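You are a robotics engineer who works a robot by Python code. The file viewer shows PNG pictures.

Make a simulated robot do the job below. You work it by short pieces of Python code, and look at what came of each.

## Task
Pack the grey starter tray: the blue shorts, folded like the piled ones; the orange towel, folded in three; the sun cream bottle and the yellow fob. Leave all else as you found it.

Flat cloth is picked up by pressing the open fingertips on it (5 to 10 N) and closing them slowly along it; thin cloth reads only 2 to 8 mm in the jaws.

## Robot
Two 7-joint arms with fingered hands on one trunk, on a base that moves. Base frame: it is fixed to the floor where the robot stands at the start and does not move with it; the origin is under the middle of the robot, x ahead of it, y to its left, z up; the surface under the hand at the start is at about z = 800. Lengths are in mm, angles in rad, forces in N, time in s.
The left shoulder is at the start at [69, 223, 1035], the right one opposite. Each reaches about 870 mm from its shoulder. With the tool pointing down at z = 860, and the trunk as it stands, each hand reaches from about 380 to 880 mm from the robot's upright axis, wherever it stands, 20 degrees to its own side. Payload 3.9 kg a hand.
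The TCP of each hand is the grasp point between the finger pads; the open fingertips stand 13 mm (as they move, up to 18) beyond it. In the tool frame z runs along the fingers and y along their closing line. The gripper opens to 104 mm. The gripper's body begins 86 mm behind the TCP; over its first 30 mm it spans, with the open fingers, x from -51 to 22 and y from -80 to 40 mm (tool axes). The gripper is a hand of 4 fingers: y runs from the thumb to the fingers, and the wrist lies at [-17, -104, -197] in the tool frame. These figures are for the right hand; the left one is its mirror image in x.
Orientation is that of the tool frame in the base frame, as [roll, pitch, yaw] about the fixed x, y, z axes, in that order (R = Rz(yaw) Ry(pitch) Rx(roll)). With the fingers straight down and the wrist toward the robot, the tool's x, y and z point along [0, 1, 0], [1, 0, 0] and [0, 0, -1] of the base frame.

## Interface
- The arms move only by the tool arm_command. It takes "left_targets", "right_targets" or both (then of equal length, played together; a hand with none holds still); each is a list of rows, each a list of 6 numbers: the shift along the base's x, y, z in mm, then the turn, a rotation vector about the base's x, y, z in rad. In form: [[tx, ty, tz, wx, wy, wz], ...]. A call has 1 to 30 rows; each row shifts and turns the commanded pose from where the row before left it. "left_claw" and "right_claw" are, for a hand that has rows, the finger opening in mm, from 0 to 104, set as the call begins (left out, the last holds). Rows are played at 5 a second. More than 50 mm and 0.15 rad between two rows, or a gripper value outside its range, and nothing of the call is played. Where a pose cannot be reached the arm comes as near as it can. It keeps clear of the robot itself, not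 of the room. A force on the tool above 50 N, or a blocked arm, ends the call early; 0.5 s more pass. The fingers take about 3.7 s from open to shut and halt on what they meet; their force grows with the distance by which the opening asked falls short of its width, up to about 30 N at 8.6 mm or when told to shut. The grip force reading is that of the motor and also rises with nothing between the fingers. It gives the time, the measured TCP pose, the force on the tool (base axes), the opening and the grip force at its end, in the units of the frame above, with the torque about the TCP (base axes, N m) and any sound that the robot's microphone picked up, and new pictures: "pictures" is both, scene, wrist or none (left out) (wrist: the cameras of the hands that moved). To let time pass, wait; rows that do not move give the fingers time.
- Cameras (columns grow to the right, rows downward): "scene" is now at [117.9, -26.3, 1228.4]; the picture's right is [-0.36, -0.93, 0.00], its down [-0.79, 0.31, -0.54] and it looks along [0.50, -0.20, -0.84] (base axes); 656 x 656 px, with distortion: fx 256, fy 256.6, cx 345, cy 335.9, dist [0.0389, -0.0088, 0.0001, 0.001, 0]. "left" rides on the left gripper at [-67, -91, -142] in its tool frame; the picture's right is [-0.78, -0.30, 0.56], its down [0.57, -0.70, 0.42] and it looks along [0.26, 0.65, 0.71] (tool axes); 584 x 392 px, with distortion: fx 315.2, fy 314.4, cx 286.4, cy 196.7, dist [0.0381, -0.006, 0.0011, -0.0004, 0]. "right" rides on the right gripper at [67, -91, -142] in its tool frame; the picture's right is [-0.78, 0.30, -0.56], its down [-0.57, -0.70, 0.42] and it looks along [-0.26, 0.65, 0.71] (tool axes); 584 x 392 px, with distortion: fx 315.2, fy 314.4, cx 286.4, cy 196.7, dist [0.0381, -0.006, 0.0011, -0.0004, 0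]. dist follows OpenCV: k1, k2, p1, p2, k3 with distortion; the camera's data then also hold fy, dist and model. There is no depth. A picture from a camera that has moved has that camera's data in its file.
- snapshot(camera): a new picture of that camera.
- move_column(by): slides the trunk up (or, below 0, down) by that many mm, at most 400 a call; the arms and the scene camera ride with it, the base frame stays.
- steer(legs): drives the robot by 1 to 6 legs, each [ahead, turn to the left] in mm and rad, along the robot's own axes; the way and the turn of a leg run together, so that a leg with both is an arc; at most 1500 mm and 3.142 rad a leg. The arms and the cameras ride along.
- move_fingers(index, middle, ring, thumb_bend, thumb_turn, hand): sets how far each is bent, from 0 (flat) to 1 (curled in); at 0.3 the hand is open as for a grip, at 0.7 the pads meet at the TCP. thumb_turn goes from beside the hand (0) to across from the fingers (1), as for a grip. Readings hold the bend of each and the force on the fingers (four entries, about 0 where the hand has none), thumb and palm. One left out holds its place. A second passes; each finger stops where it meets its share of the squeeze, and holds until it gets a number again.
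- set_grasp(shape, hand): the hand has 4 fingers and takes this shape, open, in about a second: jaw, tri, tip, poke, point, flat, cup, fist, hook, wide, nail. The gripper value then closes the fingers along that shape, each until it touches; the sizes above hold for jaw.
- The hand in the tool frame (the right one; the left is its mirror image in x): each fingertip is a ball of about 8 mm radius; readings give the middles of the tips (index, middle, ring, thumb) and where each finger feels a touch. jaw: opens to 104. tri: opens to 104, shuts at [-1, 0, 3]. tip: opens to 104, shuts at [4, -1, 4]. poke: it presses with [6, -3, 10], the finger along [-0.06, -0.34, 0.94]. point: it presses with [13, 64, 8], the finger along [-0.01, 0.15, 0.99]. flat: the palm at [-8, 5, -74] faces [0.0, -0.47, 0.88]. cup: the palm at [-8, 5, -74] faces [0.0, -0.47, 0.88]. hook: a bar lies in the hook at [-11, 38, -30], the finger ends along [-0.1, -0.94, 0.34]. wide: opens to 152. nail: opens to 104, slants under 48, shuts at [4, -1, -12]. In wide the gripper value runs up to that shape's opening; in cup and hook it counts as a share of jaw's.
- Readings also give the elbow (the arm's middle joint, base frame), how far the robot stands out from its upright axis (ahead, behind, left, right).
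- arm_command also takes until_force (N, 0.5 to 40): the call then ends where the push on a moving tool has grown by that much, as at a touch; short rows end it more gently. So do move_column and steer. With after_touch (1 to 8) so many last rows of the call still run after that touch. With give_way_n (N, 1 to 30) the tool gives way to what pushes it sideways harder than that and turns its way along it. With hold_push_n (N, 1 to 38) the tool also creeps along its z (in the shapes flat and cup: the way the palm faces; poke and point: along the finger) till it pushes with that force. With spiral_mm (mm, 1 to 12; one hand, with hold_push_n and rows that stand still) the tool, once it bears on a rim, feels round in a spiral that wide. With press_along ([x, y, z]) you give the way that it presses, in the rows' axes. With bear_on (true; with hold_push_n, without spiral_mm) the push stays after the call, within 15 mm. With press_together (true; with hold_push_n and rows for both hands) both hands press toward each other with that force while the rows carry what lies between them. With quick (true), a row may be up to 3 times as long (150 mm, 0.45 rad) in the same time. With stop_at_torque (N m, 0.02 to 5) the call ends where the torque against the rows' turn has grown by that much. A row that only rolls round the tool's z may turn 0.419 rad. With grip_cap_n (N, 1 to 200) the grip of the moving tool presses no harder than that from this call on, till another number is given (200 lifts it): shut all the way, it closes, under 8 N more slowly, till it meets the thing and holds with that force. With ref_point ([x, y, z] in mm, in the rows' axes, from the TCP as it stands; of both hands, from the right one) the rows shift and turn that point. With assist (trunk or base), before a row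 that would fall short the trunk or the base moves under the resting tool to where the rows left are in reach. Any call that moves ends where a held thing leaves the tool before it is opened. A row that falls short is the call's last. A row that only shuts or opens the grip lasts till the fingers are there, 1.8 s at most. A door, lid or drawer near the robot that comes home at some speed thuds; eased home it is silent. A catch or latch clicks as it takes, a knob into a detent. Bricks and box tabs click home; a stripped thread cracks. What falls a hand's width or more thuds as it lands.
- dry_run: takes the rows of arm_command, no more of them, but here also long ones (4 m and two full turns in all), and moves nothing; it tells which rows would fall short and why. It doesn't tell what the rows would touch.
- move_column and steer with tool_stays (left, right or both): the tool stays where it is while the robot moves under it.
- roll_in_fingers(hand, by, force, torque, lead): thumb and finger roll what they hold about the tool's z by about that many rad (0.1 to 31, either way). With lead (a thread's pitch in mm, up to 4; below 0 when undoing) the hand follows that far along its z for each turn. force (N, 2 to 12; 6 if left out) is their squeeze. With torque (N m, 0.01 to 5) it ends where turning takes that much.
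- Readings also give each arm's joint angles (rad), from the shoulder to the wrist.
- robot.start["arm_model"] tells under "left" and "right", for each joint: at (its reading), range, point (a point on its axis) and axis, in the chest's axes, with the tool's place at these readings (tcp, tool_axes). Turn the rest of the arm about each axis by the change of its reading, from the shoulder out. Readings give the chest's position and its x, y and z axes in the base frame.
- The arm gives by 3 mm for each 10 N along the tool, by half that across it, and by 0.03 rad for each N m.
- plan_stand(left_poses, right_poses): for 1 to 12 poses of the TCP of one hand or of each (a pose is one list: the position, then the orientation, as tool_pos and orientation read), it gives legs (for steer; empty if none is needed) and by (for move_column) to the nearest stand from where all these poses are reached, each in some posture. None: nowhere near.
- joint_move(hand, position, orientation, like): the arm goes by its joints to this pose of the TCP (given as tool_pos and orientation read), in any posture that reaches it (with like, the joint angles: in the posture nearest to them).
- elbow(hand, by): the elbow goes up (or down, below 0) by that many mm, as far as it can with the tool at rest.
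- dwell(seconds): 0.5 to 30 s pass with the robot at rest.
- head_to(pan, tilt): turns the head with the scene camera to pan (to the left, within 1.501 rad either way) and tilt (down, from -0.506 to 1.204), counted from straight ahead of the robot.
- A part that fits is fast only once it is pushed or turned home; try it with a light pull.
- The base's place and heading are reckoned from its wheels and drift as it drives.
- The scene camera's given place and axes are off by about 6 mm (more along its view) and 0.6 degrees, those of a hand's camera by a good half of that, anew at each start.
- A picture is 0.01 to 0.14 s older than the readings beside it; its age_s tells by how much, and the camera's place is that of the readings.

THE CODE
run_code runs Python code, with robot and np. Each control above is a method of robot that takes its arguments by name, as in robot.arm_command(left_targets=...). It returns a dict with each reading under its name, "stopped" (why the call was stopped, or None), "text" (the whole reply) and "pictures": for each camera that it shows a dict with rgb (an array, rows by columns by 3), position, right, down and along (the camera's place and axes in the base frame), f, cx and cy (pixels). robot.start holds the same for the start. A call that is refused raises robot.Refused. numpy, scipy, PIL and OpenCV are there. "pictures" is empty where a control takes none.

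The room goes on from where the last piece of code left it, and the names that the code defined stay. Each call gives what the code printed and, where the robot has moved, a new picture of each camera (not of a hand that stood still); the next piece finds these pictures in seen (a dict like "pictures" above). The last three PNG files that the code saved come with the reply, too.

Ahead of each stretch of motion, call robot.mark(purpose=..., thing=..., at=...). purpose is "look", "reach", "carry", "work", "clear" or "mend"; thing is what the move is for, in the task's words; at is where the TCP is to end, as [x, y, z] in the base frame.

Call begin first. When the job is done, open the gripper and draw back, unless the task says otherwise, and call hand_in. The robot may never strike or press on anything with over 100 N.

Request:
begin()

```text
The code runs in /workdir/runs/start0.
t: 0.0
left_tool_pos: [420.2, 393.2, 1032.9]
left_orientation: [-3.136, 0.004, 1.566]
left_force: [0.0, 0.0, 0.0]
left_torque: [0.0, 0.0, 0.0]
left_opening: 103.7
left_gripper_force: 0.1
left_shape: jaw
left_bend: [0.3, 0.3, 0.3, 0.3, 0.98]
left_finger forces: [0.0, 0.0, 0.0, 0.0, 0.1, 0.0]
left_fingertips: [[-11.8, 59.8, 2.9], [10.6, 60.6, 3.6], [35.3, 60.0, 0.2], [0.0, -61.1, 0.9]]
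left_joint angles: [-0.037, 1.319, 0.773, 2.304, 1.489, -1.756, 0.548]
left_elbow: [86.1, 508.9, 981.8]
right_tool_pos: [453.3, -102.3, 992.0]
right_orientation: [3.14, 0.0, 1.579]
right_force: [0.0, 0.0, 0.0]
right_torque: [0.0, 0.0, 0.0]
right_opening: 103.7
right_gripper_force: 0.1
right_shape: jaw
right_bend: [0.3, 0.3, 0.3, 0.3, 0.98]
right_finger forces: [0.0, 0.0, 0.0, 0.0, 0.1, 0.1]
right_fingertips: [[12.7, 59.3, 3.3], [-11.8, 59.8, 4.6], [-34.8, 59.0, 0.0], [0.1, -60.0, 0.6]]
right_joint angles: [1.302, 1.243, -0.672, 2.147, -1.815, 1.686, -2.028]
right_elbow: [273.9, -440.1, 1089.9]
trunk travel left (down, up): [-487.0, 453.0]
robot x, y, heading: [-3.6, -2.0, 0.002]
stands out: [530.0, 240.0, 580.0, 510.0]
chest position: [0.1, 0.2, 1034.4]
chest axes: [[1.0, 0.0, -0.0001], [0.0, 1.0, -0.0001], [0.0001, 0.0001, 1.0]]
head pan, tilt: [-0.374, 1.002]
at 0 s; pictures: scene, right, left
```

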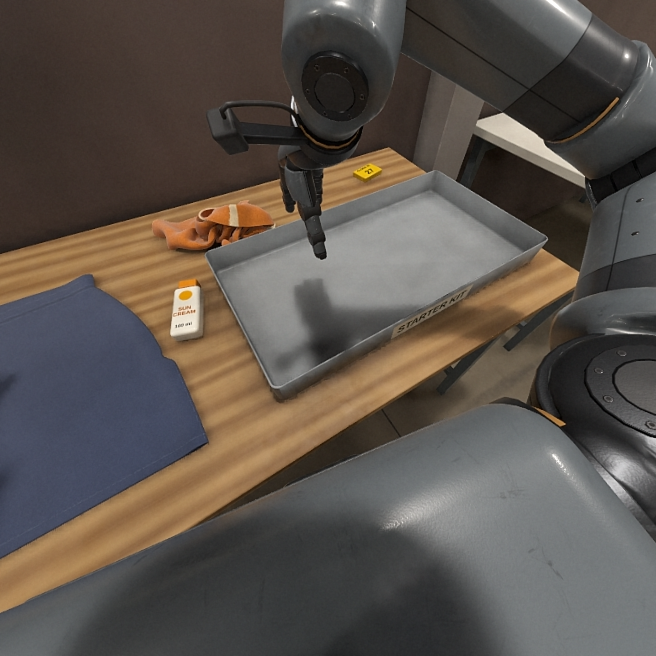

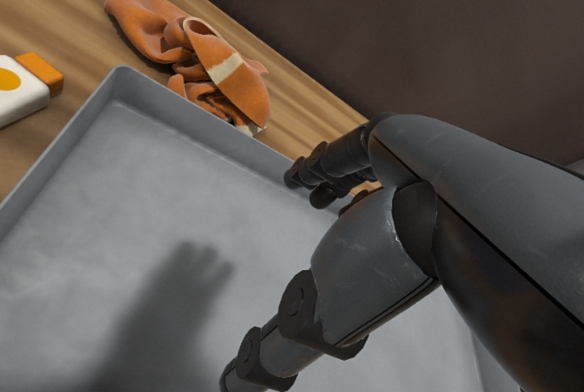

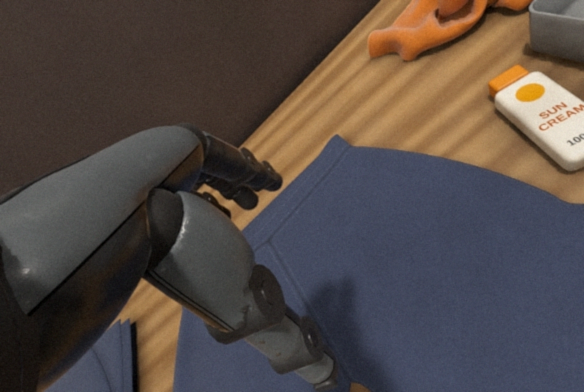

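```python
import cv2, json
from PIL import Image
print(robot.start.keys())
for k,v in robot.start['pictures'].items():
    print(k,{a:(b if a!='rgb' else b.shape) for a,b in v.items()})
print(robot.start['arm_model'])
P0=robot.start['pictures']
def save(p,name,scale=1,crop=None):
    im=p['rgb'] if isinstance(p,dict) else p
    if crop: im=im[crop[1]:crop[3],crop[0]:crop[2]]
    if scale!=1: im=cv2.resize(im,None,fx=scale,fy=scale,interpolation=cv2.INTER_CUBIC)
    Image.fromarray(im).save(name)
robot.mark(purpose="look",thing="the blue shorts and the piled ones",at=[420,393,1033])
r=robot.head_to(pan=0.65,tilt=0.95)
S1=r['pictures']['scene']
print(r['text'])
save(S1,'s1.png',2)
```

```text
dict_keys(['stopped', 'text', 't', 'left_tool_pos', 'left_orientation', 'left_force', 'left_torque', 'left_opening', 'left_gripper_force', 'left_shape', 'left_bend', 'left_finger forces', 'left_fingertips', 'left_joint angles', 'left_elbow', 'right_tool_pos', 'right_orientation', 'right_force', 'right_torque', 'right_opening', 'right_gripper_force', 'right_shape', 'right_bend', 'right_finger forces', 'right_fingertips', 'right_joint angles', 'right_elbow', 'trunk travel left (down, up)', 'robot x, y, heading', 'stands out', 'chest position', 'chest axes', 'head pan, tilt', 'pictures', 'arm_model'])
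scene {'position': array([ 117.9,  -26.3, 1228.4]), 'right': array([-3.643e-01, -9.313e-01,  1.000e-04]), 'down': array([-0.785,  0.307, -0.538]), 'along': array([ 0.501 , -0.1961, -0.8429]), 'f': 256.0, 'cx': 345.0, 'cy': 335.9, 'fy': 256.6, 'dist': array([ 0.0389, -0.0088,  0.0001,  0.001 ,  0.    ]), 'model': 'radial', 'age_s': 0.046, 'rgb': (656, 656, 3)}
right {'position': array([ 362.2,  -35.9, 1134. ]), 'right': array([ 0.3016, -0.774 ,  0.5567]), 'down': array([-0.6963, -0.5778, -0.4261]), 'along': array([ 0.6513, -0.2591, -0.7131]), 'f': 315.2, 'cx': 286.4, 'cy': 196.7, 'fy': 314.4, 'dist': array([ 0.0381, -0.006 ,  0.0011, -0.0004,  0.    ]), 'model': 'radial', 'age_s': 0.021, 'rgb': (392, 584, 3)}
left {'position': array([ 329.4,  327.5, 1176.1]), 'right': array([-0.3034, -0.7765, -0.5523]), 'down': array([-0.701 ,  0.5745, -0.4226]), 'along': array([ 0.6454,  0.259 , -0.7186]), 'f': 315.2, 'cx': 286.4, 'cy': 196.7, 'fy': 314.4, 'dist': array([ 0.0381, -0.006 ,  0.0011, -0.0004,  0.    ]), 'model': 'radial', 'age_s': 0.046, 'rgb': (392, 584, 3)}
{'left': {'at': [-0.03648, 1.3186, 0.77318, 2.30401, 1.48911, -1.75598, 0.54891], 'range': [[-1.15192, 2.96706], [-0.40143, 2.56563], [-2.56563, 2.56563], [0.03491, 2.51327], [-2.86234, 2.86234], [-2.00713, 2.00713], [-3.00197, 3.00197]], 'point': [[69.9, 153.5, 0.1], [69.1, 223.0, 0.1], [67.5, 307.0, -21.5], [85.6, 508.4, -52.5], [160.9, 477.5, 25.9], [316.7, 411.1, 195.7], [349.6, 410.8, 151.5]], 'axis': [[0.0, -0.9553, -0.2956], [0.9993, 0.0108, -0.0346], [0.0191, -0.9683, 0.2491], [0.6758, -0.1711, -0.7169], [-0.5602, 0.5129, -0.6505], [-0.4223, -0.8524, -0.3084], [-0.5974, 0.0058, 0.8019]], 'slides': [False, False, False, False, False, False, False], 'tcp': [420.0, 393.1, -1.4], 'tool_axes': [[0.0046, 1.0, -0.0038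], [1.0, -0.0046, -0.0055], [-0.0056, -0.0038, -1.0]]}, 'right': {'at': [1.30219, 1.24267, -0.67265, 2.14641, -1.81602, 1.68634, -2.0286], 'range': [[-1.15192, 2.96706], [-0.40143, 2.56563], [-2.56563, 2.56563], [0.03491, 2.51327], [-2.86234, 2.86234], [-2.00713, 2.00713], [-3.00197, 3.00197]], 'point': [[69.9, -153.6, 0.1], [89.7, -218.7, 14.5], [138.8, -289.7, 22.3], [274.1, -439.7, 55.0], [329.4, -354.1, 104.1], [348.5, -120.2, 153.7], [381.6, -119.9, 109.8]], 'axis': [[0.0, -0.9554, 0.2954], [-0.2652, -0.2849, -0.9212], [0.5665, -0.8191, 0.0902], [-0.4451, -0.212, 0.87], [0.2734, 0.893, 0.3575], [-0.7192, 0.4366, -0.5405], [0.603, 0.0056, -0.7977]], 'slides': [False, False, False, False, False, False, False], 'tcp': [453.1, -102.4, -42.7], 'tool_axes': [[-0.0082, 1.0, 0.0009], [1.0, 0.0082, 0.0015], [0.0015, 0.0009, -1.0]]}}
t: 1.7
left_tool_pos: [420.2, 393.2, 1032.9]
left_orientation: [-3.136, 0.004, 1.566]
left_force: [0.0, 0.1, 0.1]
left_torque: [0.0, 0.01, 0.0]
left_opening: 103.7
left_gripper_force: 0.0
left_shape: jaw
left_bend: [0.3, 0.3, 0.3, 0.3, 0.98]
left_finger forces: [0.0, 0.0, 0.0, 0.1, 0.0, 0.1]
left_fingertips: [[-11.8, 59.8, 2.9], [10.6, 60.6, 3.6], [35.3, 60.0, 0.2], [0.0, -61.1, 0.9]]
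left_joint angles: [-0.037, 1.319, 0.773, 2.304, 1.489, -1.756, 0.548]
left_elbow: [86.1, 508.9, 981.8]
right_tool_pos: [453.3, -102.3, 992.0]
right_orientation: [3.14, 0.0, 1.579]
right_force: [0.1, 0.0, 0.0]
right_torque: [0.0, 0.01, 0.01]
right_opening: 103.7
right_gripper_force: 0.0
right_shape: jaw
right_bend: [0.3, 0.3, 0.3, 0.3, 0.98]
right_finger forces: [0.0, 0.1, 0.0, 0.1, 0.1, 0.0]
right_fingertips: [[12.7, 59.3, 3.3], [-11.8, 59.8, 4.6], [-34.8, 59.0, 0.0], [0.1, -60.0, 0.6]]
right_joint angles: [1.302, 1.243, -0.672, 2.147, -1.815, 1.686, -2.028]
right_elbow: [273.9, -440.1, 1089.9]
trunk travel left (down, up): [-487.0, 453.0]
robot x, y, heading: [-3.6, -2.0, 0.002]
stands out: [530.0, 240.0, 580.0, 510.0]
chest position: [0.1, 0.2, 1034.4]
chest axes: [[1.0, 0.0, -0.0001], [0.0, 1.0, -0.0001], [0.0001, 0.0001, 1.0]]
head pan, tilt: [0.649, 0.949]
at 2 s; pictures: scene, s1.png
```

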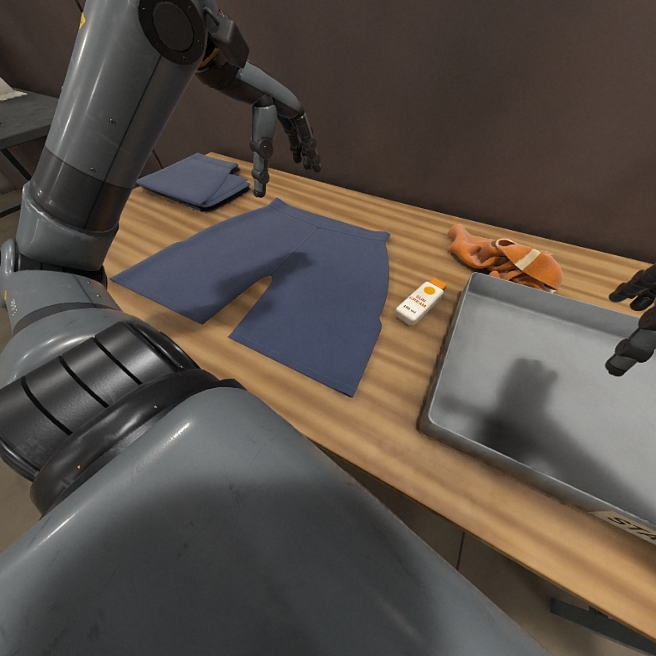

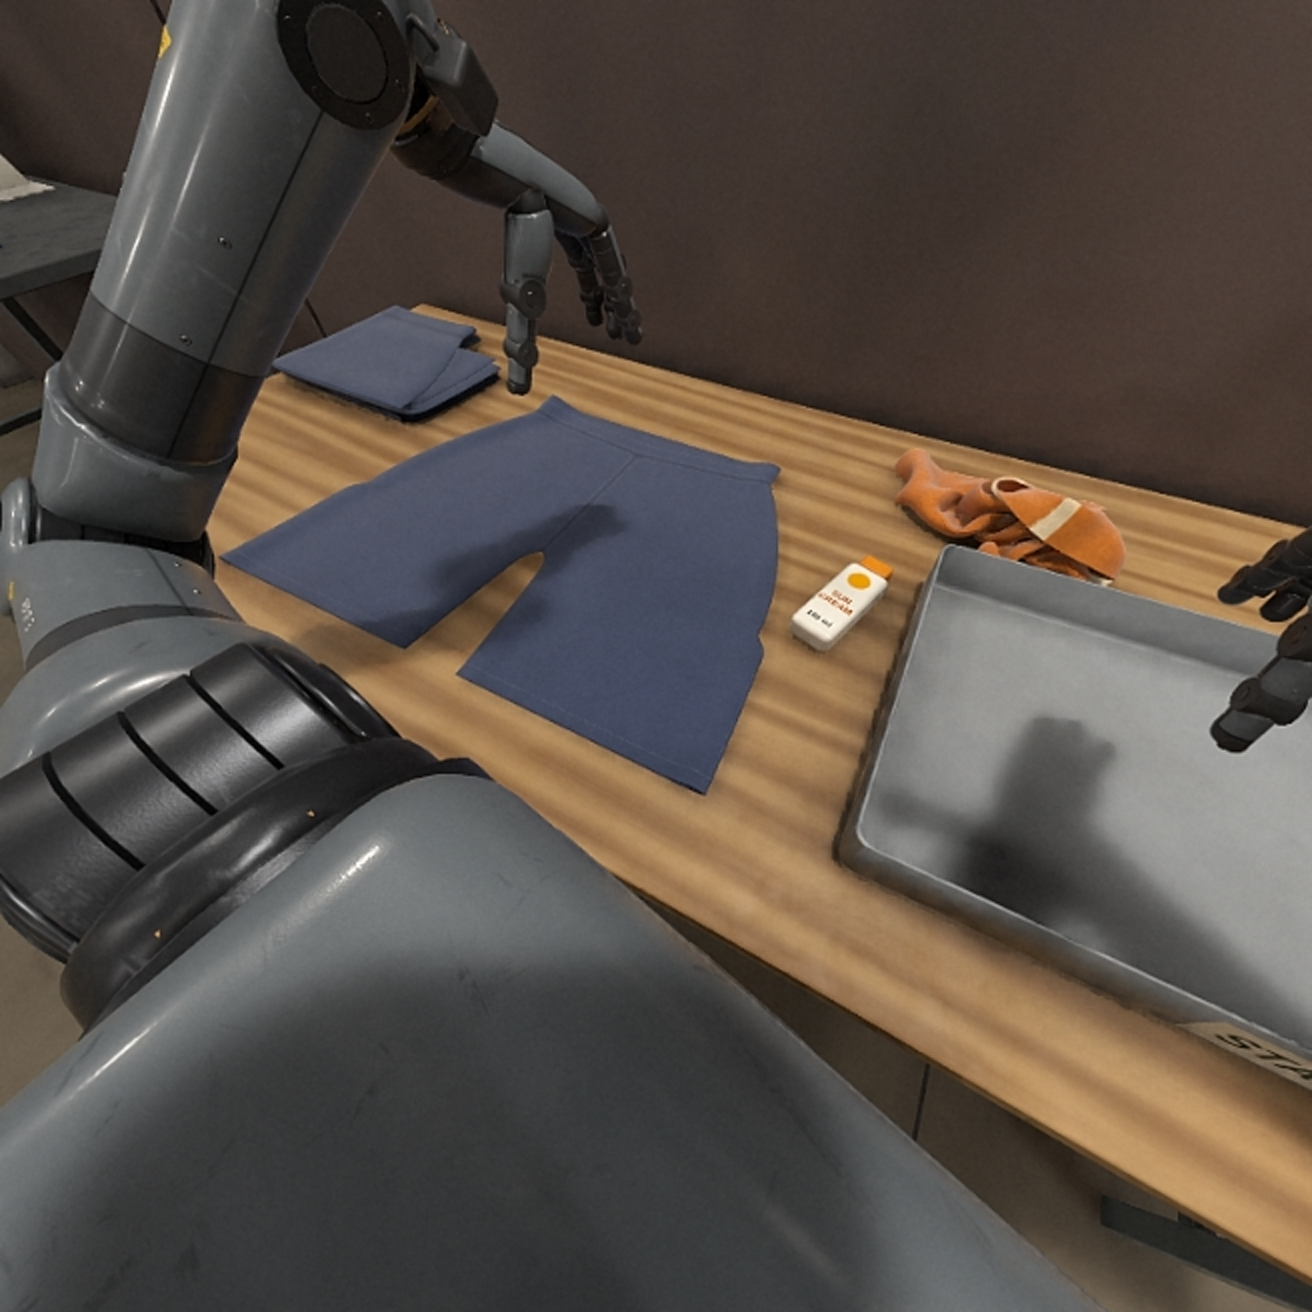

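```python
def K(p): return np.array([[p['f'],0,p['cx']],[0,p.get('fy',p['f']),p['cy']],[0,0,1.]])
def Rm(p): return np.array([p['right'],p['down'],p['along']],float)
def ray(p,u,v):
    n=cv2.undistortPointsIter(np.array([[[u,v]]],float),K(p),np.array(p['dist'],float),None,None,(3,50,1e-9))[0,0]
    d=Rm(p).T@np.array([n[0],n[1],1.]); return d/np.linalg.norm(d)
def hit(p,u,v,z=800):
    d=ray(p,u,v); o=np.array(p['position'],float); return o+d*(z-o[2])/d[2]
def proj(p,X):
    X=np.atleast_2d(np.array(X,float)); c=(X-np.array(p['position']))@Rm(p).T
    z=np.maximum(c[:,2],1e-6); x=c[:,0]/z; y=c[:,1]/z
    k1,k2,p1,p2,k3=p['dist']; r2=x*x+y*y
    f=1+k1*r2+k2*r2**2+k3*r2**3
    xd=x*f+2*p1*x*y+p2*(r2+2*x*x); yd=y*f+p1*(r2+2*y*y)+2*p2*x*y
    uv=np.stack([p['f']*xd+p['cx'],p.get('fy',p['f'])*yd+p['cy']],1)
    uv[(c[:,2]<=1)|(r2>4.5)]=-1000
    return uv
def tri(obs):
    A=np.zeros((3,3));b=np.zeros(3)
    for p,u,v in obs:
        d=ray(p,u,v);M=np.eye(3)-np.outer(d,d);A+=M;b+=M@np.array(p['position'])
    X=np.linalg.solve(A,b)
    return X,[np.round(proj(p,X)[0]-[u,v],1) for p,u,v in obs]
def ortho(p,name=None,x=(200,900),y=(-700,1100),z=800,s=0.8,grid=100,marks=()):
    # image: up = +x, left = +y
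    H=int((x[1]-x[0])*s);W=int((y[1]-y[0])*s)
    xs=x[1]-(np.arange(H)+.5)/s; ys=y[1]-(np.arange(W)+.5)/s
    X,Y=np.meshgrid(xs,ys,indexing='ij')
    uv=proj(p,np.stack([X.ravel(),Y.ravel(),np.full(X.size,z)],1)).astype(np.float32)
    im=cv2.remap(p['rgb'],uv[:,0].reshape(H,W),uv[:,1].reshape(H,W),cv2.INTER_CUBIC)
    if grid:
        ov=im.copy()
        for gx in range(int(np.ceil(x[0]/grid))*grid,int(x[1])+1,grid):
            r=int((x[1]-gx)*s); cv2.line(ov,(0,r),(W,r),(255,255,255),1)
        for gy in range(int(np.ceil(y[0]/grid))*grid,int(y[1])+1,grid):
            c=int((y[1]-gy)*s); cv2.line(ov,(c,0),(c,H),(255,255,255),1)
        im=cv2.addWeighted(im,.75,ov,.25,0)
        for gx in range(int(np.ceil(x[0]/grid))*grid,int(x[1])+1,grid):
            r=int((x[1]-gx)*s); cv2.putText(im,str(gx),(2,r-2),0,.4,(255,255,0),1)
        for gy in range(int(np.ceil(y[0]/grid))*grid,int(y[1])+1,grid):
            c=int((y[1]-gy)*s); cv2.putText(im,str(gy),(c+2,12),0,.4,(255,255,0),1)
    for m in marks:
        cv2.circle(im,(int((y[1]-m[1])*s),int((x[1]-m[0])*s)),3,(255,0,0),-1)
    if name: Image.fromarray(im).save(name)
    return im
S0=P0['scene']
a=ortho(S1);b=ortho(S0)
Image.fromarray(np.vstack([a,b])).save('o.png')
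save(S1,'pile.png',8,(125,135,265,225))
ortho(S1,'pile_o.png',x=(400,850),y=(600,1100),z=815,s=2,grid=50)
print(S1['position'])
```

```text
[ 110.8   46.2 1232.3]
at 2 s; pictures: o.png, pile.png, pile_o.png
```

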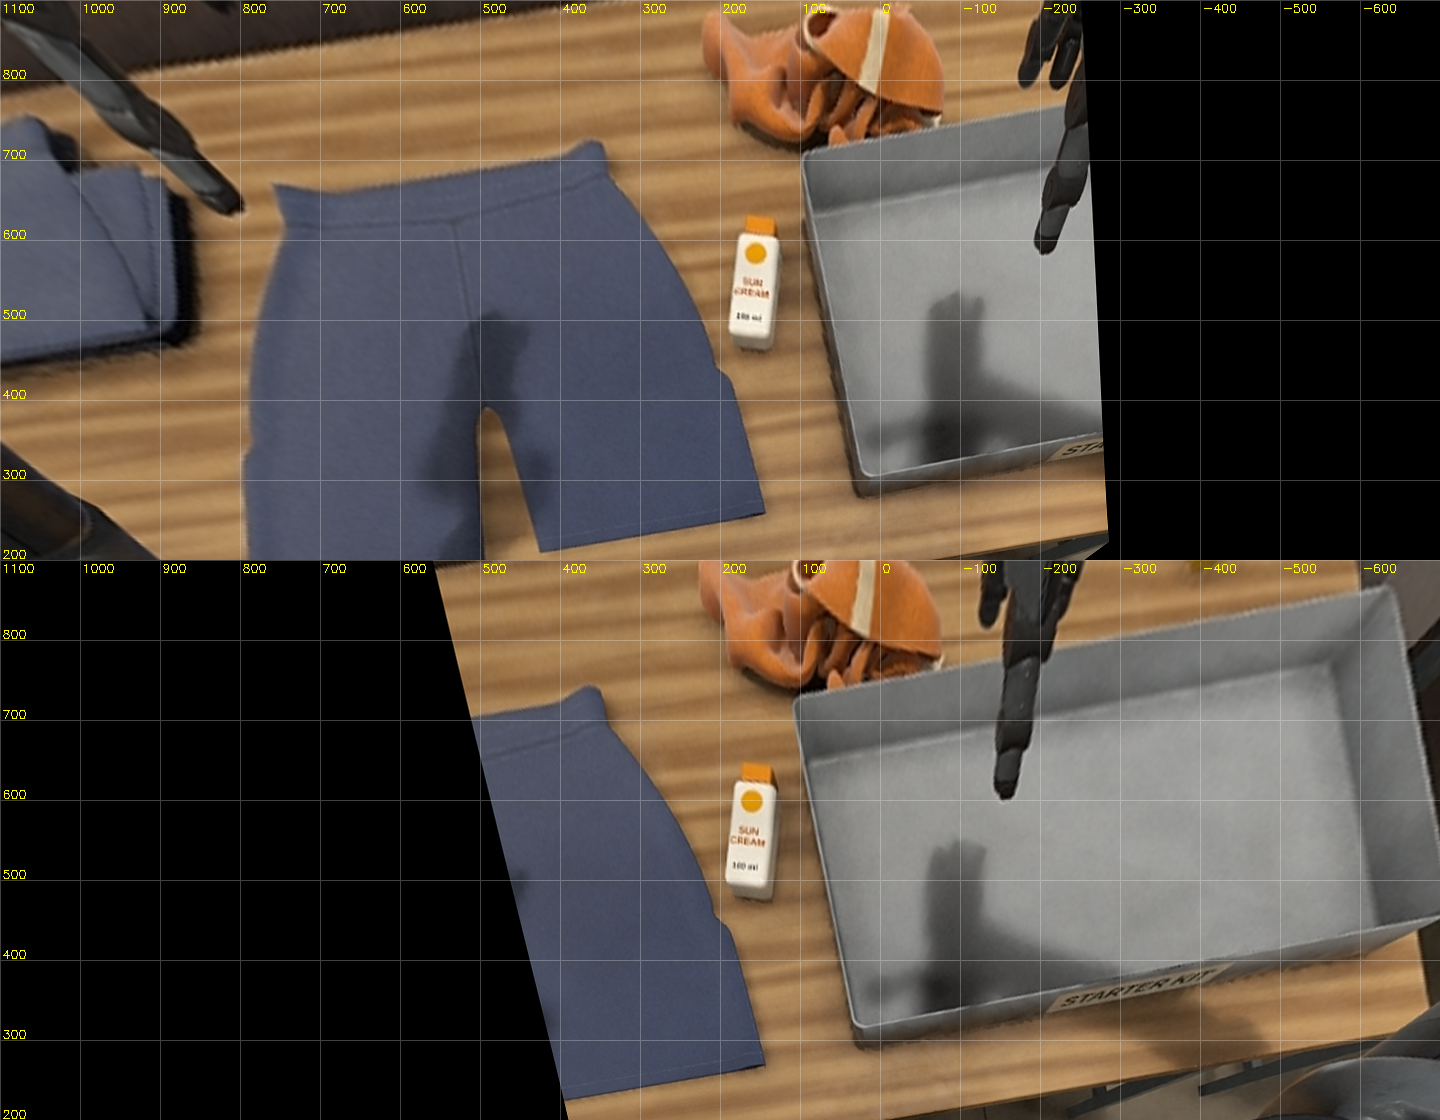

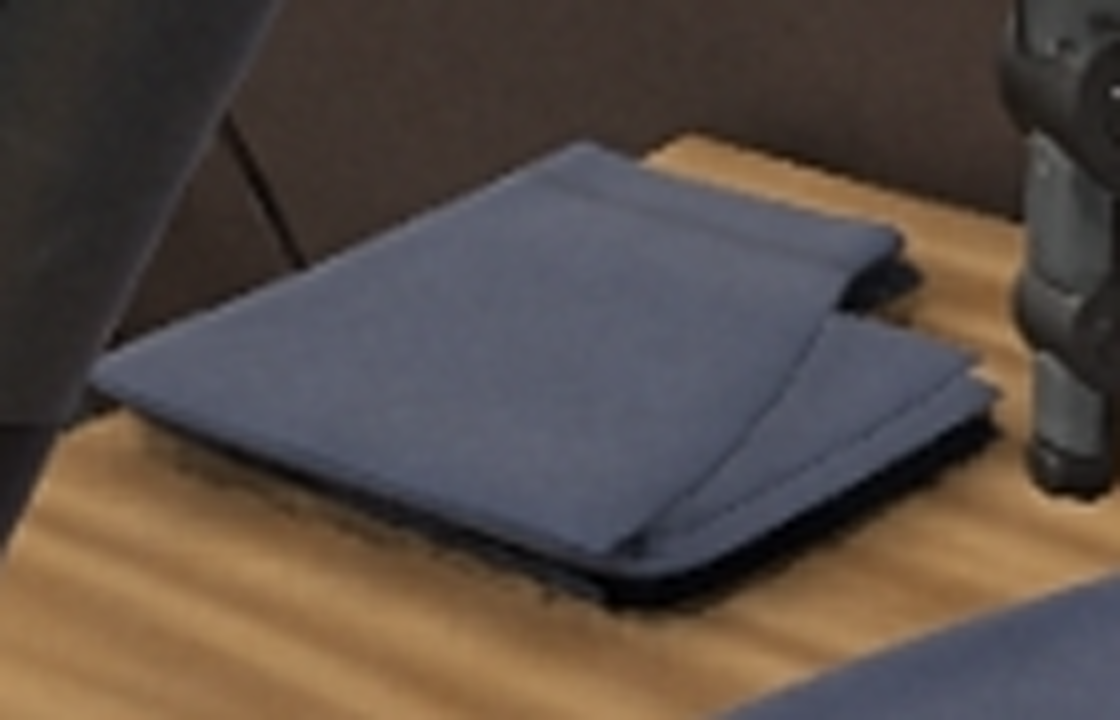

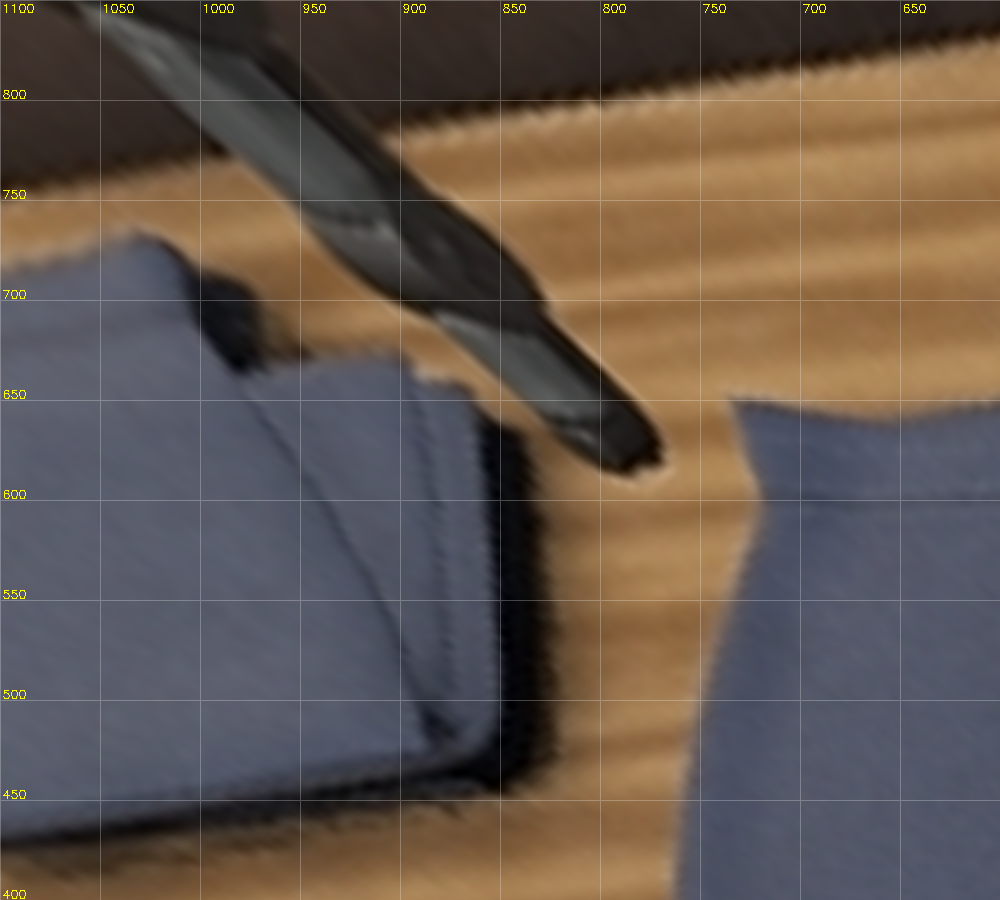

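```python
ortho(S1,'o1.png',x=(0,1000),y=(-300,1400),s=0.85)
ortho(S0,'o0.png',x=(100,1100),y=(-800,600),s=1)
L0=P0['left'];R0=P0['right']
a=ortho(L0,x=(200,1000),y=(-200,1000),s=0.7);b=ortho(R0,x=(200,1000),y=(-600,600),s=0.7)
Image.fromarray(np.vstack([a,b])).save('o.png')
```

```text
at 2 s; pictures: o1.png, o0.png, o.png
```

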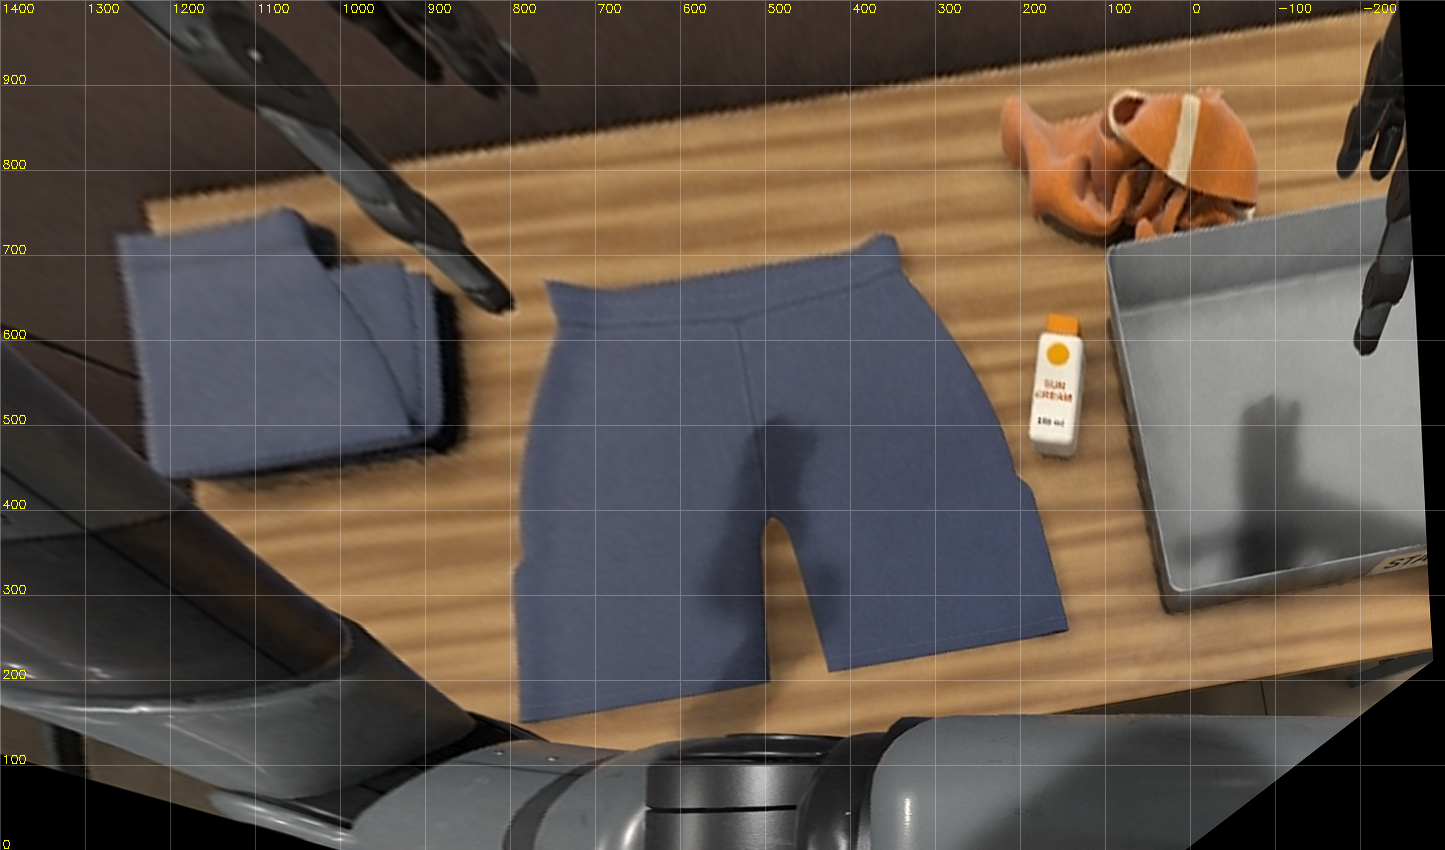

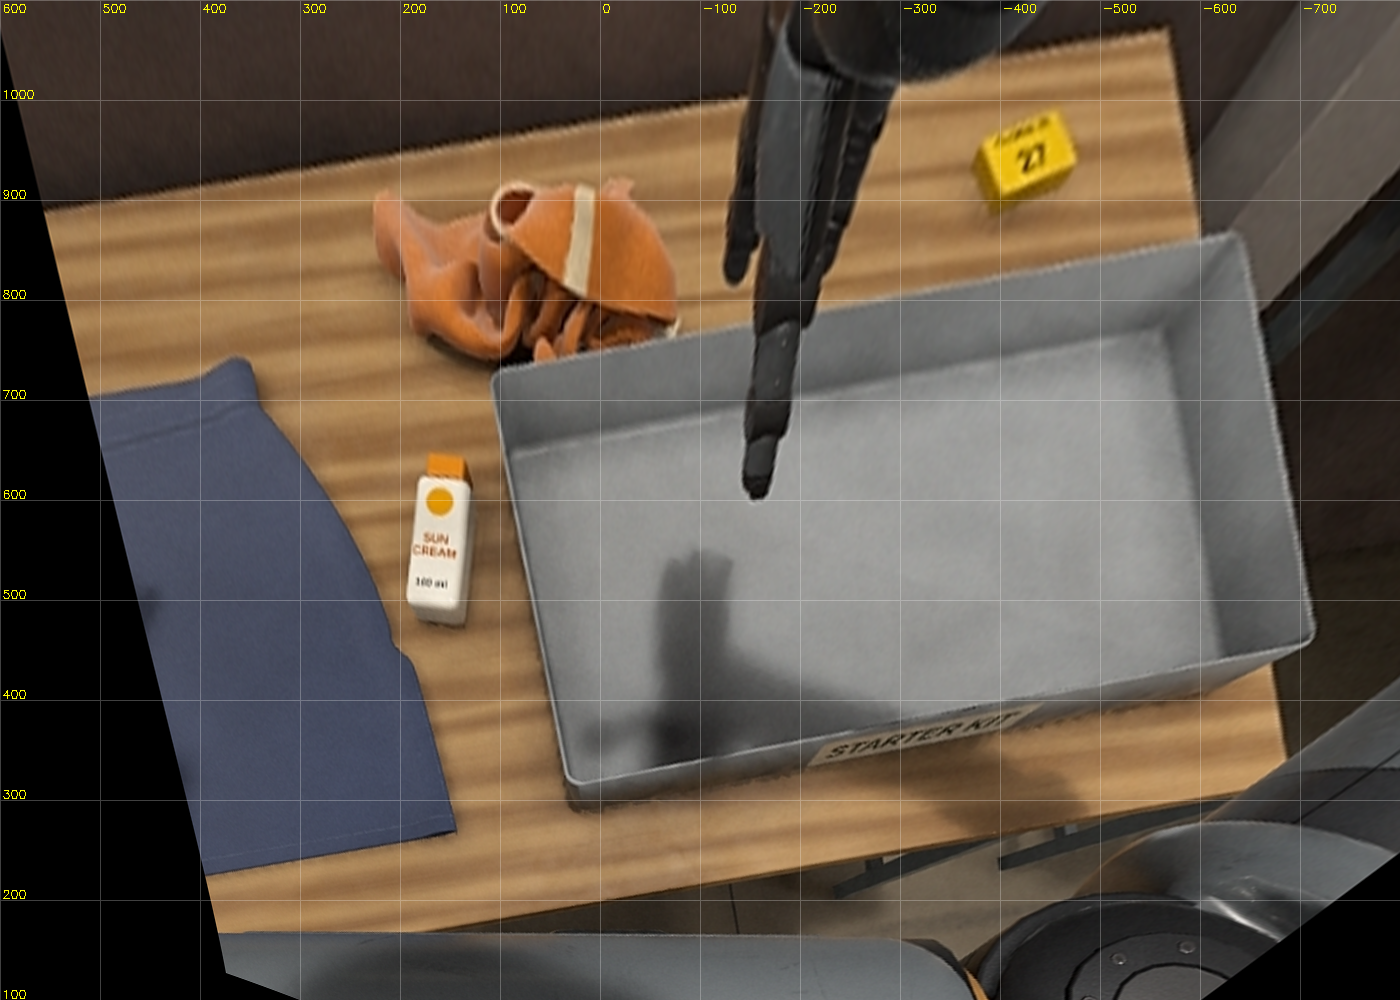

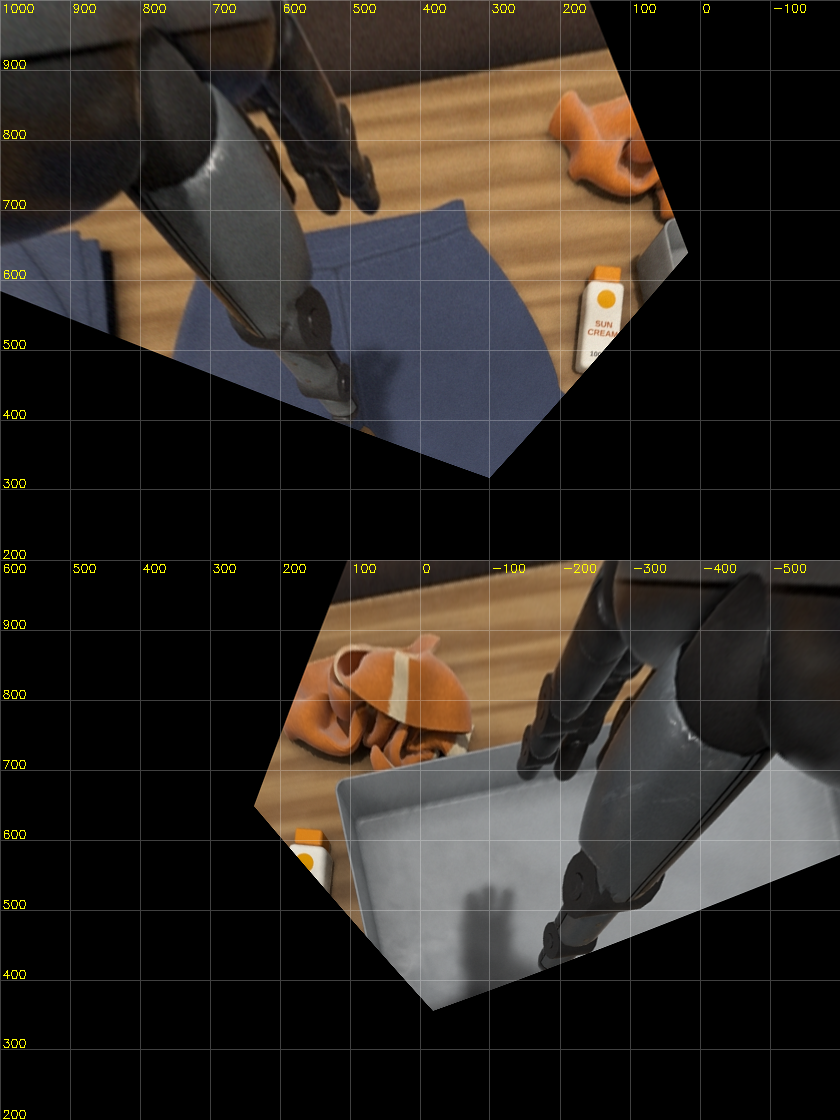

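```python
from scipy.spatial.transform import Rotation as Rot
np.set_printoptions(precision=1,suppress=True,linewidth=160)
save(S1,'a.png',4,(100,180,400,410))
save(L0,'b.png',2.5)
save(S0,'c.png',3,(140,130,560,410))
```

```text
at 2 s; pictures: a.png, b.png, c.png
```

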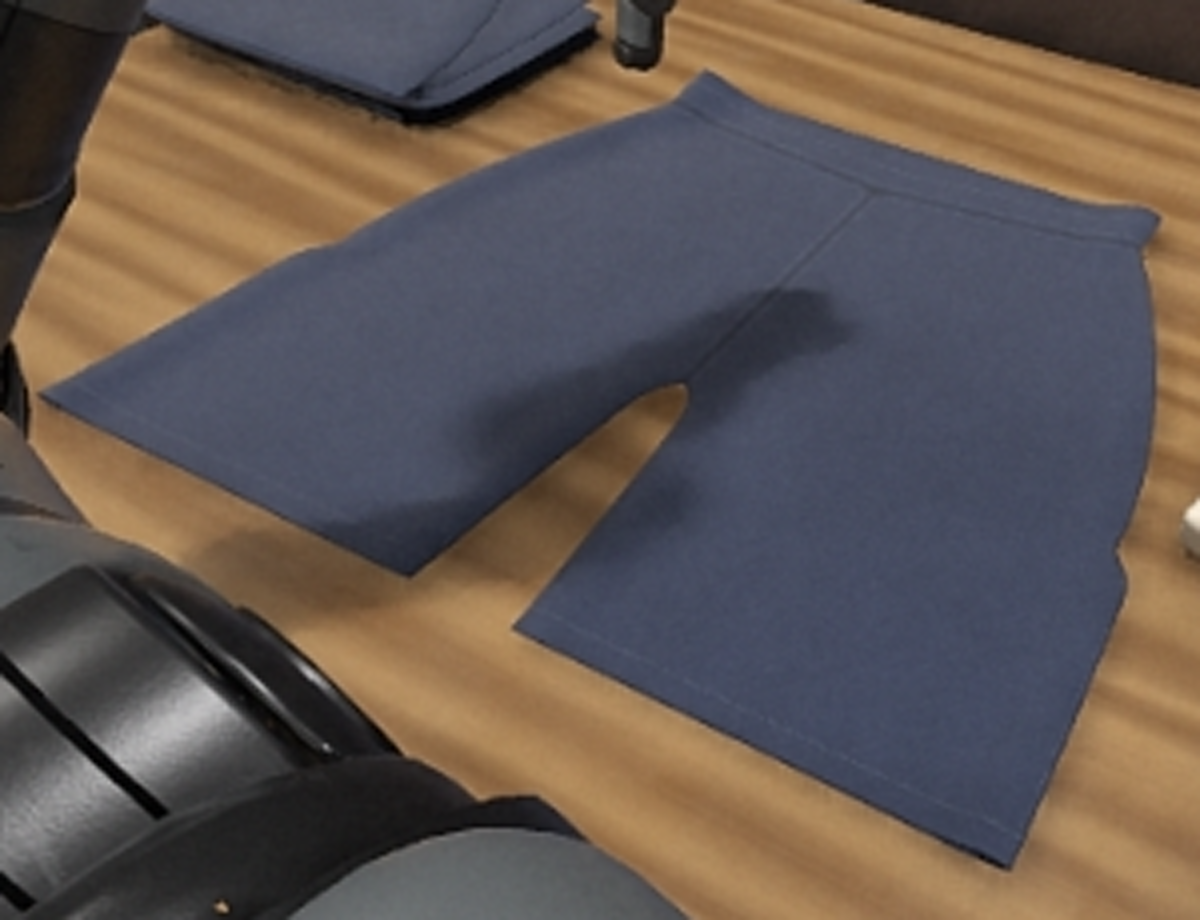

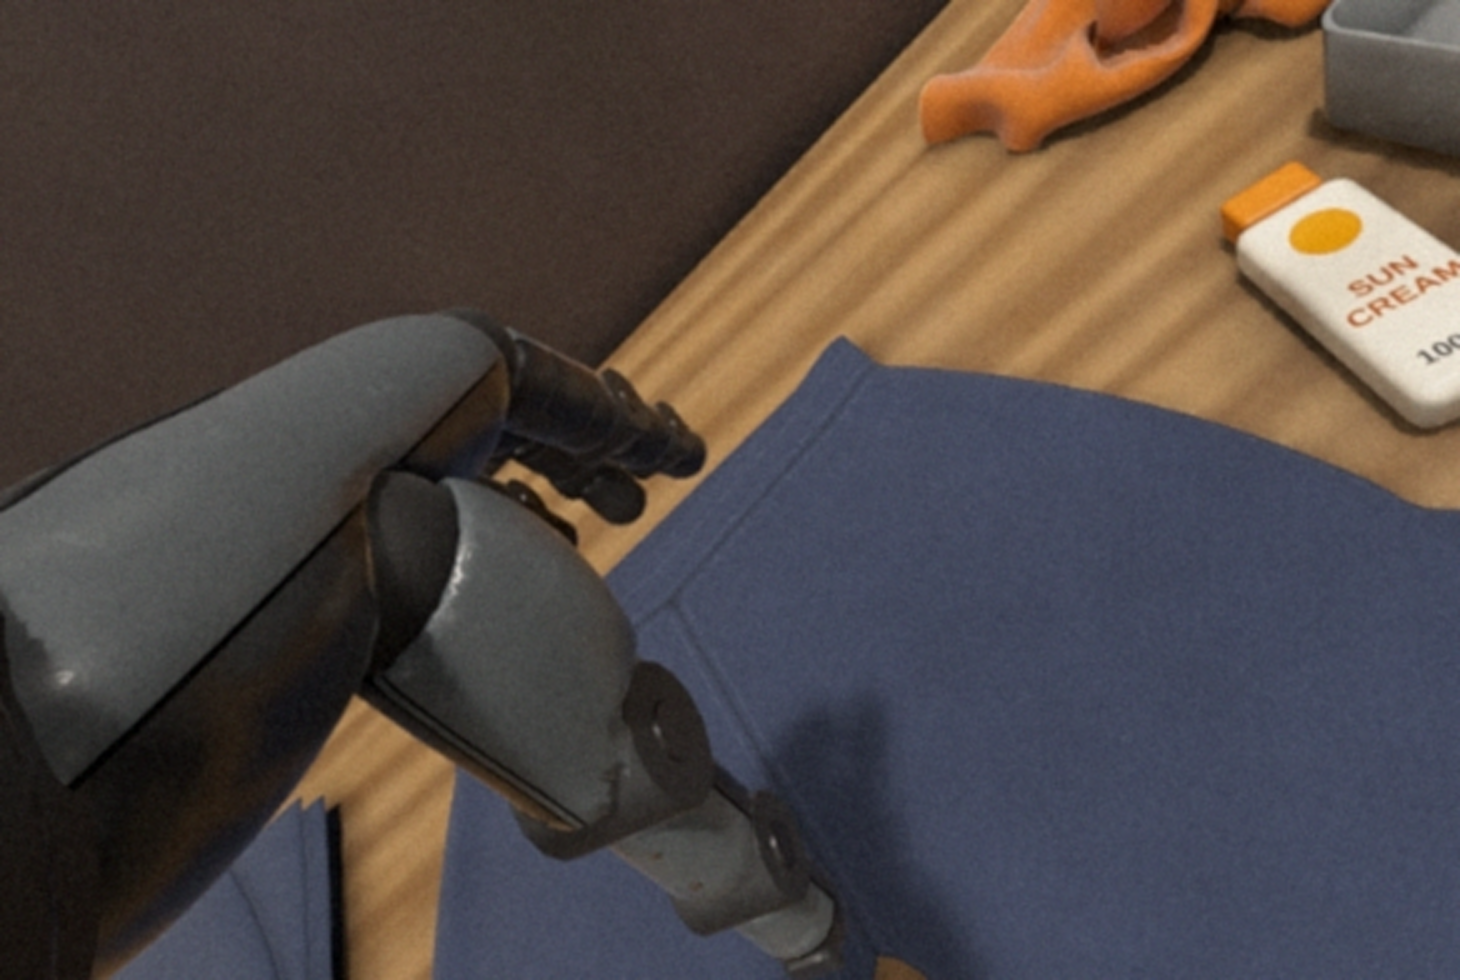

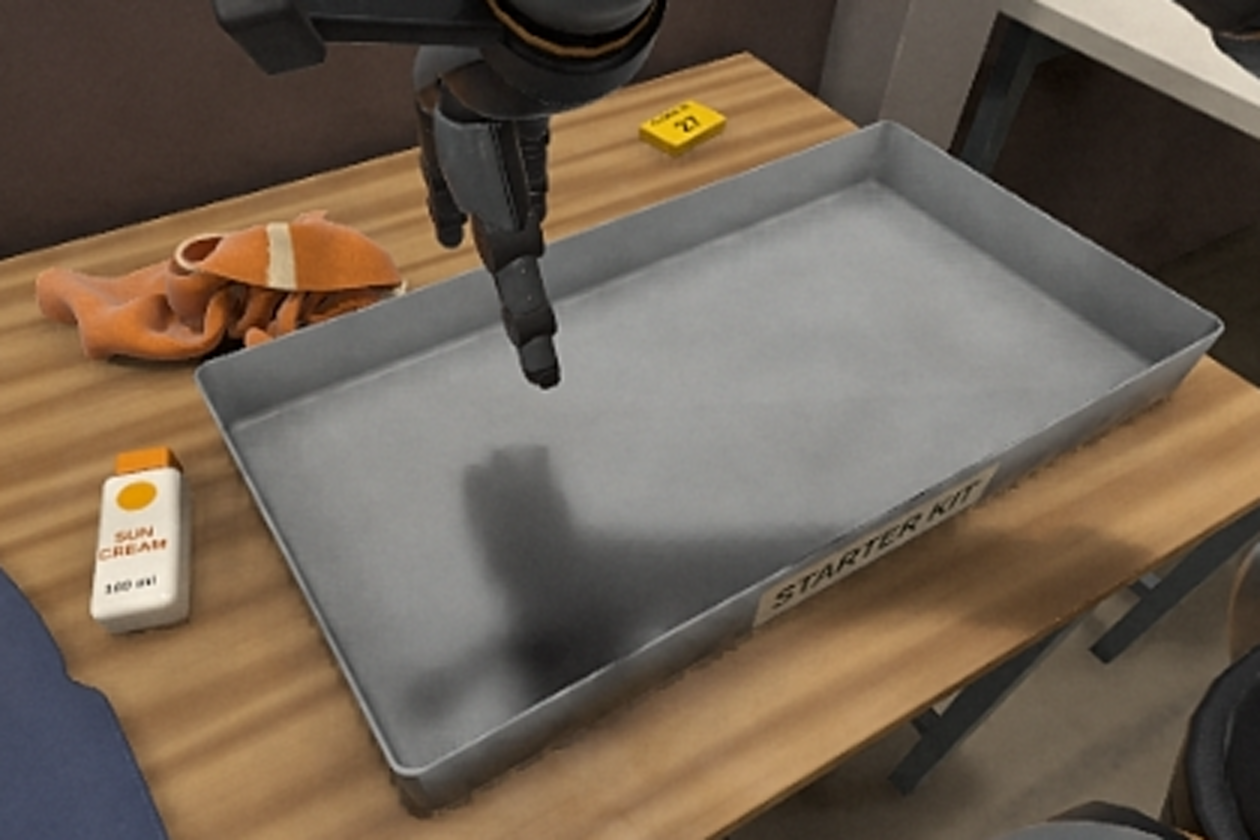

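```python
def c4(x,y,s=4,o=(100,180)): return (o[0]+(x+.5)/s-.5,o[1]+(y+.5)/s-.5)
lm={'hemL':c4(40,395),'inL':c4(411,577),'inR':c4(513,628),'hemR':c4(1011,869),'crotch':c4(682,383),'wL':c4(706,68),'wR':c4(1161,216),'wbC':c4(872,192),'wbL':c4(676,100),'wbR':c4(1143,249),'notchR':c4(1116,549)}
for k,v in lm.items(): print(k,hit(S1,*v))
cL=lambda x,y:c4(x,y,2.5,(0,0)); cS=lambda x,y:c4(x,y,3,(140,130))
for k,v in {'wR':cL(841,336),'wbC':cL(673,598),'wbR':cL(880,363),'notchR':cL(1425,508),'crotch':cL(880,958)}.items():
    print(k,hit(L0,*v),tri([(S1,*lm[k]),(L0,*v)]))
print('sun',tri([(S0,*cS(136,495)),(L0,*cL(1326,231)),(R0,4,80),(S1,430,290.3)]))
print('sun hands',tri([(L0,*cL(1326,231)),(R0,4,80)]))
print('tray far-left rim',tri([(S0,*cS(198,370)),(R0,119,66),(S1,472,272.5),(L0,*cL(1324,22))]))
for z in (850,860):
  print([hit(S0,*cS(*q),z) for q in [(194,368),(398,782),(1228,326),(886,118)]])
print([hit(S0,*cS(*q),803) for q in [(232,428),(412,818),(872,178),(1170,395)]])
print('table',[hit(S0,*cS(*q)) for q in [(0,258),(748,52),(1260,500),(725,838)]], [hit(S1,*q) for q in [(209,152),(655,263),(655,597),(320,447)]])
```

```text
hemL [150.1 786.  800. ]
inL [198.6 493.7 800. ]
inR [209.8 424.  800. ]
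hemR [259.4 142.6 800. ]
crotch [391.4 492.6 800. ]
wL [670.9 759.3 800. ]
wR [722.1 348.4 800. ]
wbC [619.7 533.8 800. ]
wbL [620.7 741.7 800. ]
wbR [681.3 337.9 800. ]
notchR [442.2 205.3 800. ]
wR [713.6 339.3 800. ] (array([700.5, 338.4, 814.1]), [array([-0.3,  0.3]), array([-0.2, -0.6])])
wbC [616.4 519.  800. ] (array([597.1, 508.8, 821.8]), [array([ 0.8, -0.5]), array([-0. ,  1.8])])
wbR [673.3 329.4 800. ] (array([662.5, 329. , 813.2]), [array([-0.3,  0.3]), array([-0.1, -0.6])])
notchR [443.2 199.7 800. ] (array([440. , 202.7, 805.4]), [array([ 0.7, -0.4]), array([0.3, 1.9])])
crotch [390.3 479.4 800. ] (array([385.4, 476.5, 813.1]), [array([ 1.5, -0.1]), array([-0.7,  3.9])])
sun (array([553.1, 146.3, 831. ]), [array([0.6, 3.8]), array([ 1.9, -2.2]), array([ 3.4, -3.3]), array([ 0.3, -1.1])])
sun hands (array([552.3, 147.8, 827.6]), [array([1.1, 1.2]), array([ 1.2, -1.4])])
tray far-left rim (array([625.4,  90.1, 859.6]), [array([-0.8,  4.2]), array([ 3.8, -1.9]), array([ 1.5, -1.1]), array([ 1.4, -1.7])])
[array([655.1,  92.7, 850. ]), array([291.2,  26. , 850. ]), array([ 417.5, -633.9,  850. ]), array([ 782.4, -566.7,  850. ])]
[array([640.9,  89.6, 860. ]), array([286.7,  24.6, 860. ]), array([ 409.6, -617.9,  860. ]), array([ 764.8, -552.4,  860. ])]
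[array([640.8,  87.3, 803. ]), array([289.1,  29.8, 803. ]), array([ 767.7, -558.1,  803. ]), array([ 406.1, -606.7,  803. ])]
table [array([940.2, 256.1, 800. ]), array([1067.7, -568.2,  800. ]), array([ 298.6, -591. ,  800. ]), array([ 215.5, -129.8,  800. ])] [array([ 752.5, 1227.9,  800. ]), array([ 998.2, -244.8,  800. ]), array([ 277.4, -282.2,  800. ]), array([162. , 134.6, 800. ])]
at 2 s; pictures: none, as the robot has not moved
```

```python
from scipy.optimize import least_squares
A_T=0.17
def Rz(a): return Rot.from_euler('z',a).as_matrix()
def T2B(p): p=np.array(p,float); p=np.append(p,800) if len(p)==2 else p; return Rz(A_T)@p
def B2T(p): p=np.array(p,float); p=np.append(p,800) if len(p)==2 else p; return Rz(-A_T)@p
for k,v in lm.items(): print(k,B2T(hit(S1,*v,803)))
print('tray',[B2T(q) for q in [(641,90),(287,25),(410,-618),(765,-552)]])
print('edges',B2T((162,135)),B2T((298.6,-591)),B2T((752,1228)),B2T((1067,-568)))
AM=robot.start['arm_model']
def rodr(ax,a):
    x,y,z=ax;Kx=np.array([[0,-z,y],[z,0,-x],[-y,x,0]]);return np.eye(3)+np.sin(a)*Kx+(1-np.cos(a))*Kx@Kx
for h in AM:
    AM[h]['axn']=[np.array(a)/np.linalg.norm(a) for a in AM[h]['axis']]
def fk(h,q):
    m=AM[h];R=np.eye(3);t=np.zeros(3);pts=[];axs=[]
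    for i in range(7):
        p=np.array(m['point'][i]);pts.append(R@p+t);axs.append(R@m['axn'][i])
        Ri=rodr(m['axn'][i],q[i]-m['at'][i]);t=R@(p-Ri@p)+t;R=R@Ri
    return R@np.array(m['tcp'])+t,R@np.array(m['tool_axes']).T,np.array(pts),np.array(axs)
def Rdown(yaw=0,tx=0,ty=0):
    # yaw: heading of tool y ; tx: tilt about tool x ; ty: tilt about tool y
    return Rz(yaw)@np.array([[0,1,0],[1,0,0],[0,0,-1.]])@Rot.from_euler('x',tx).as_matrix()@Rot.from_euler('y',ty).as_matrix()
def eul(R): return Rot.from_matrix(R).as_euler('xyz')
def Rof(e): return Rot.from_euler('xyz',e).as_matrix()
print(fk('left',AM['left']['at'])[:3]); print(fk('right',np.zeros(7)+[0,0,0,0.04,0,0,0])[2])
def pose(p,R): return list(map(float,p))+list(map(float,eul(R)))
for far,near in (('left','right'),('right','left')):
    fp=[pose(T2B((730,v,z)),Rdown(A_T)) for v,z in ((620,815),(420,950),(240,815))]
    npz=[pose(T2B((320,v,z)),Rdown(A_T)) for v,z in ((730,815),(420,980),(120,815))]
    r=robot.plan_stand(**{far+'_poses':fp,near+'_poses':npz}); print(far,r if r is None else r['text'][:600])
```

```text
hemL [279.7 744.3 803. ]
inL [278.1 450.  803. ]
inR [277.4 380.  803. ]
hemR [278.6  96.2 803. ]
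crotch [466.7 416.6 803. ]
wL [785.  630.6 803. ]
wR [766.1 219.8 803. ]
wbC [697.  418.5 803. ]
wbL [732.9 621.8 803. ]
wbR [724.4 216.4 803. ]
notchR [468.1 126.8 803. ]
tray [array([647. , -19.7, 800. ]), array([287.1, -23.9, 800. ]), array([ 299.5, -678.5,  800. ]), array([ 660.6, -673.5,  800. ])]
edges [182.5 105.6 800. ] [ 194.3 -633.   800. ] [ 948.9 1083.1  800. ] [ 955.5 -740.3  800. ]
(array([420. , 393.1,  -1.4]), array([[ 0.,  1., -0.],
       [ 1., -0., -0.],
       [-0., -0., -1.]]), array([[ 69.9, 153.5,   0.1],
       [ 69.1, 223. ,   0.1],
       [ 67.5, 307. , -21.5],
       [ 85.6, 508.4, -52.5],
       [160.9, 477.5,  25.9],
       [316.7, 411.1, 195.7],
       [349.6, 410.8, 151.5]]))
[[  69.9 -153.6    0.1]
 [  69.9 -223.2    0.1]
 [  69.9 -223.1  -86.6]
 [  99.6 -223.2 -289. ]
 [  74.2 -223.1 -399.3]
 [  83.5 -284.7 -630.9]
 [  85.7 -284.8 -685.8]]
left legs: None
by: None
right legs: None
by: None
at 2 s; pictures: scene
```

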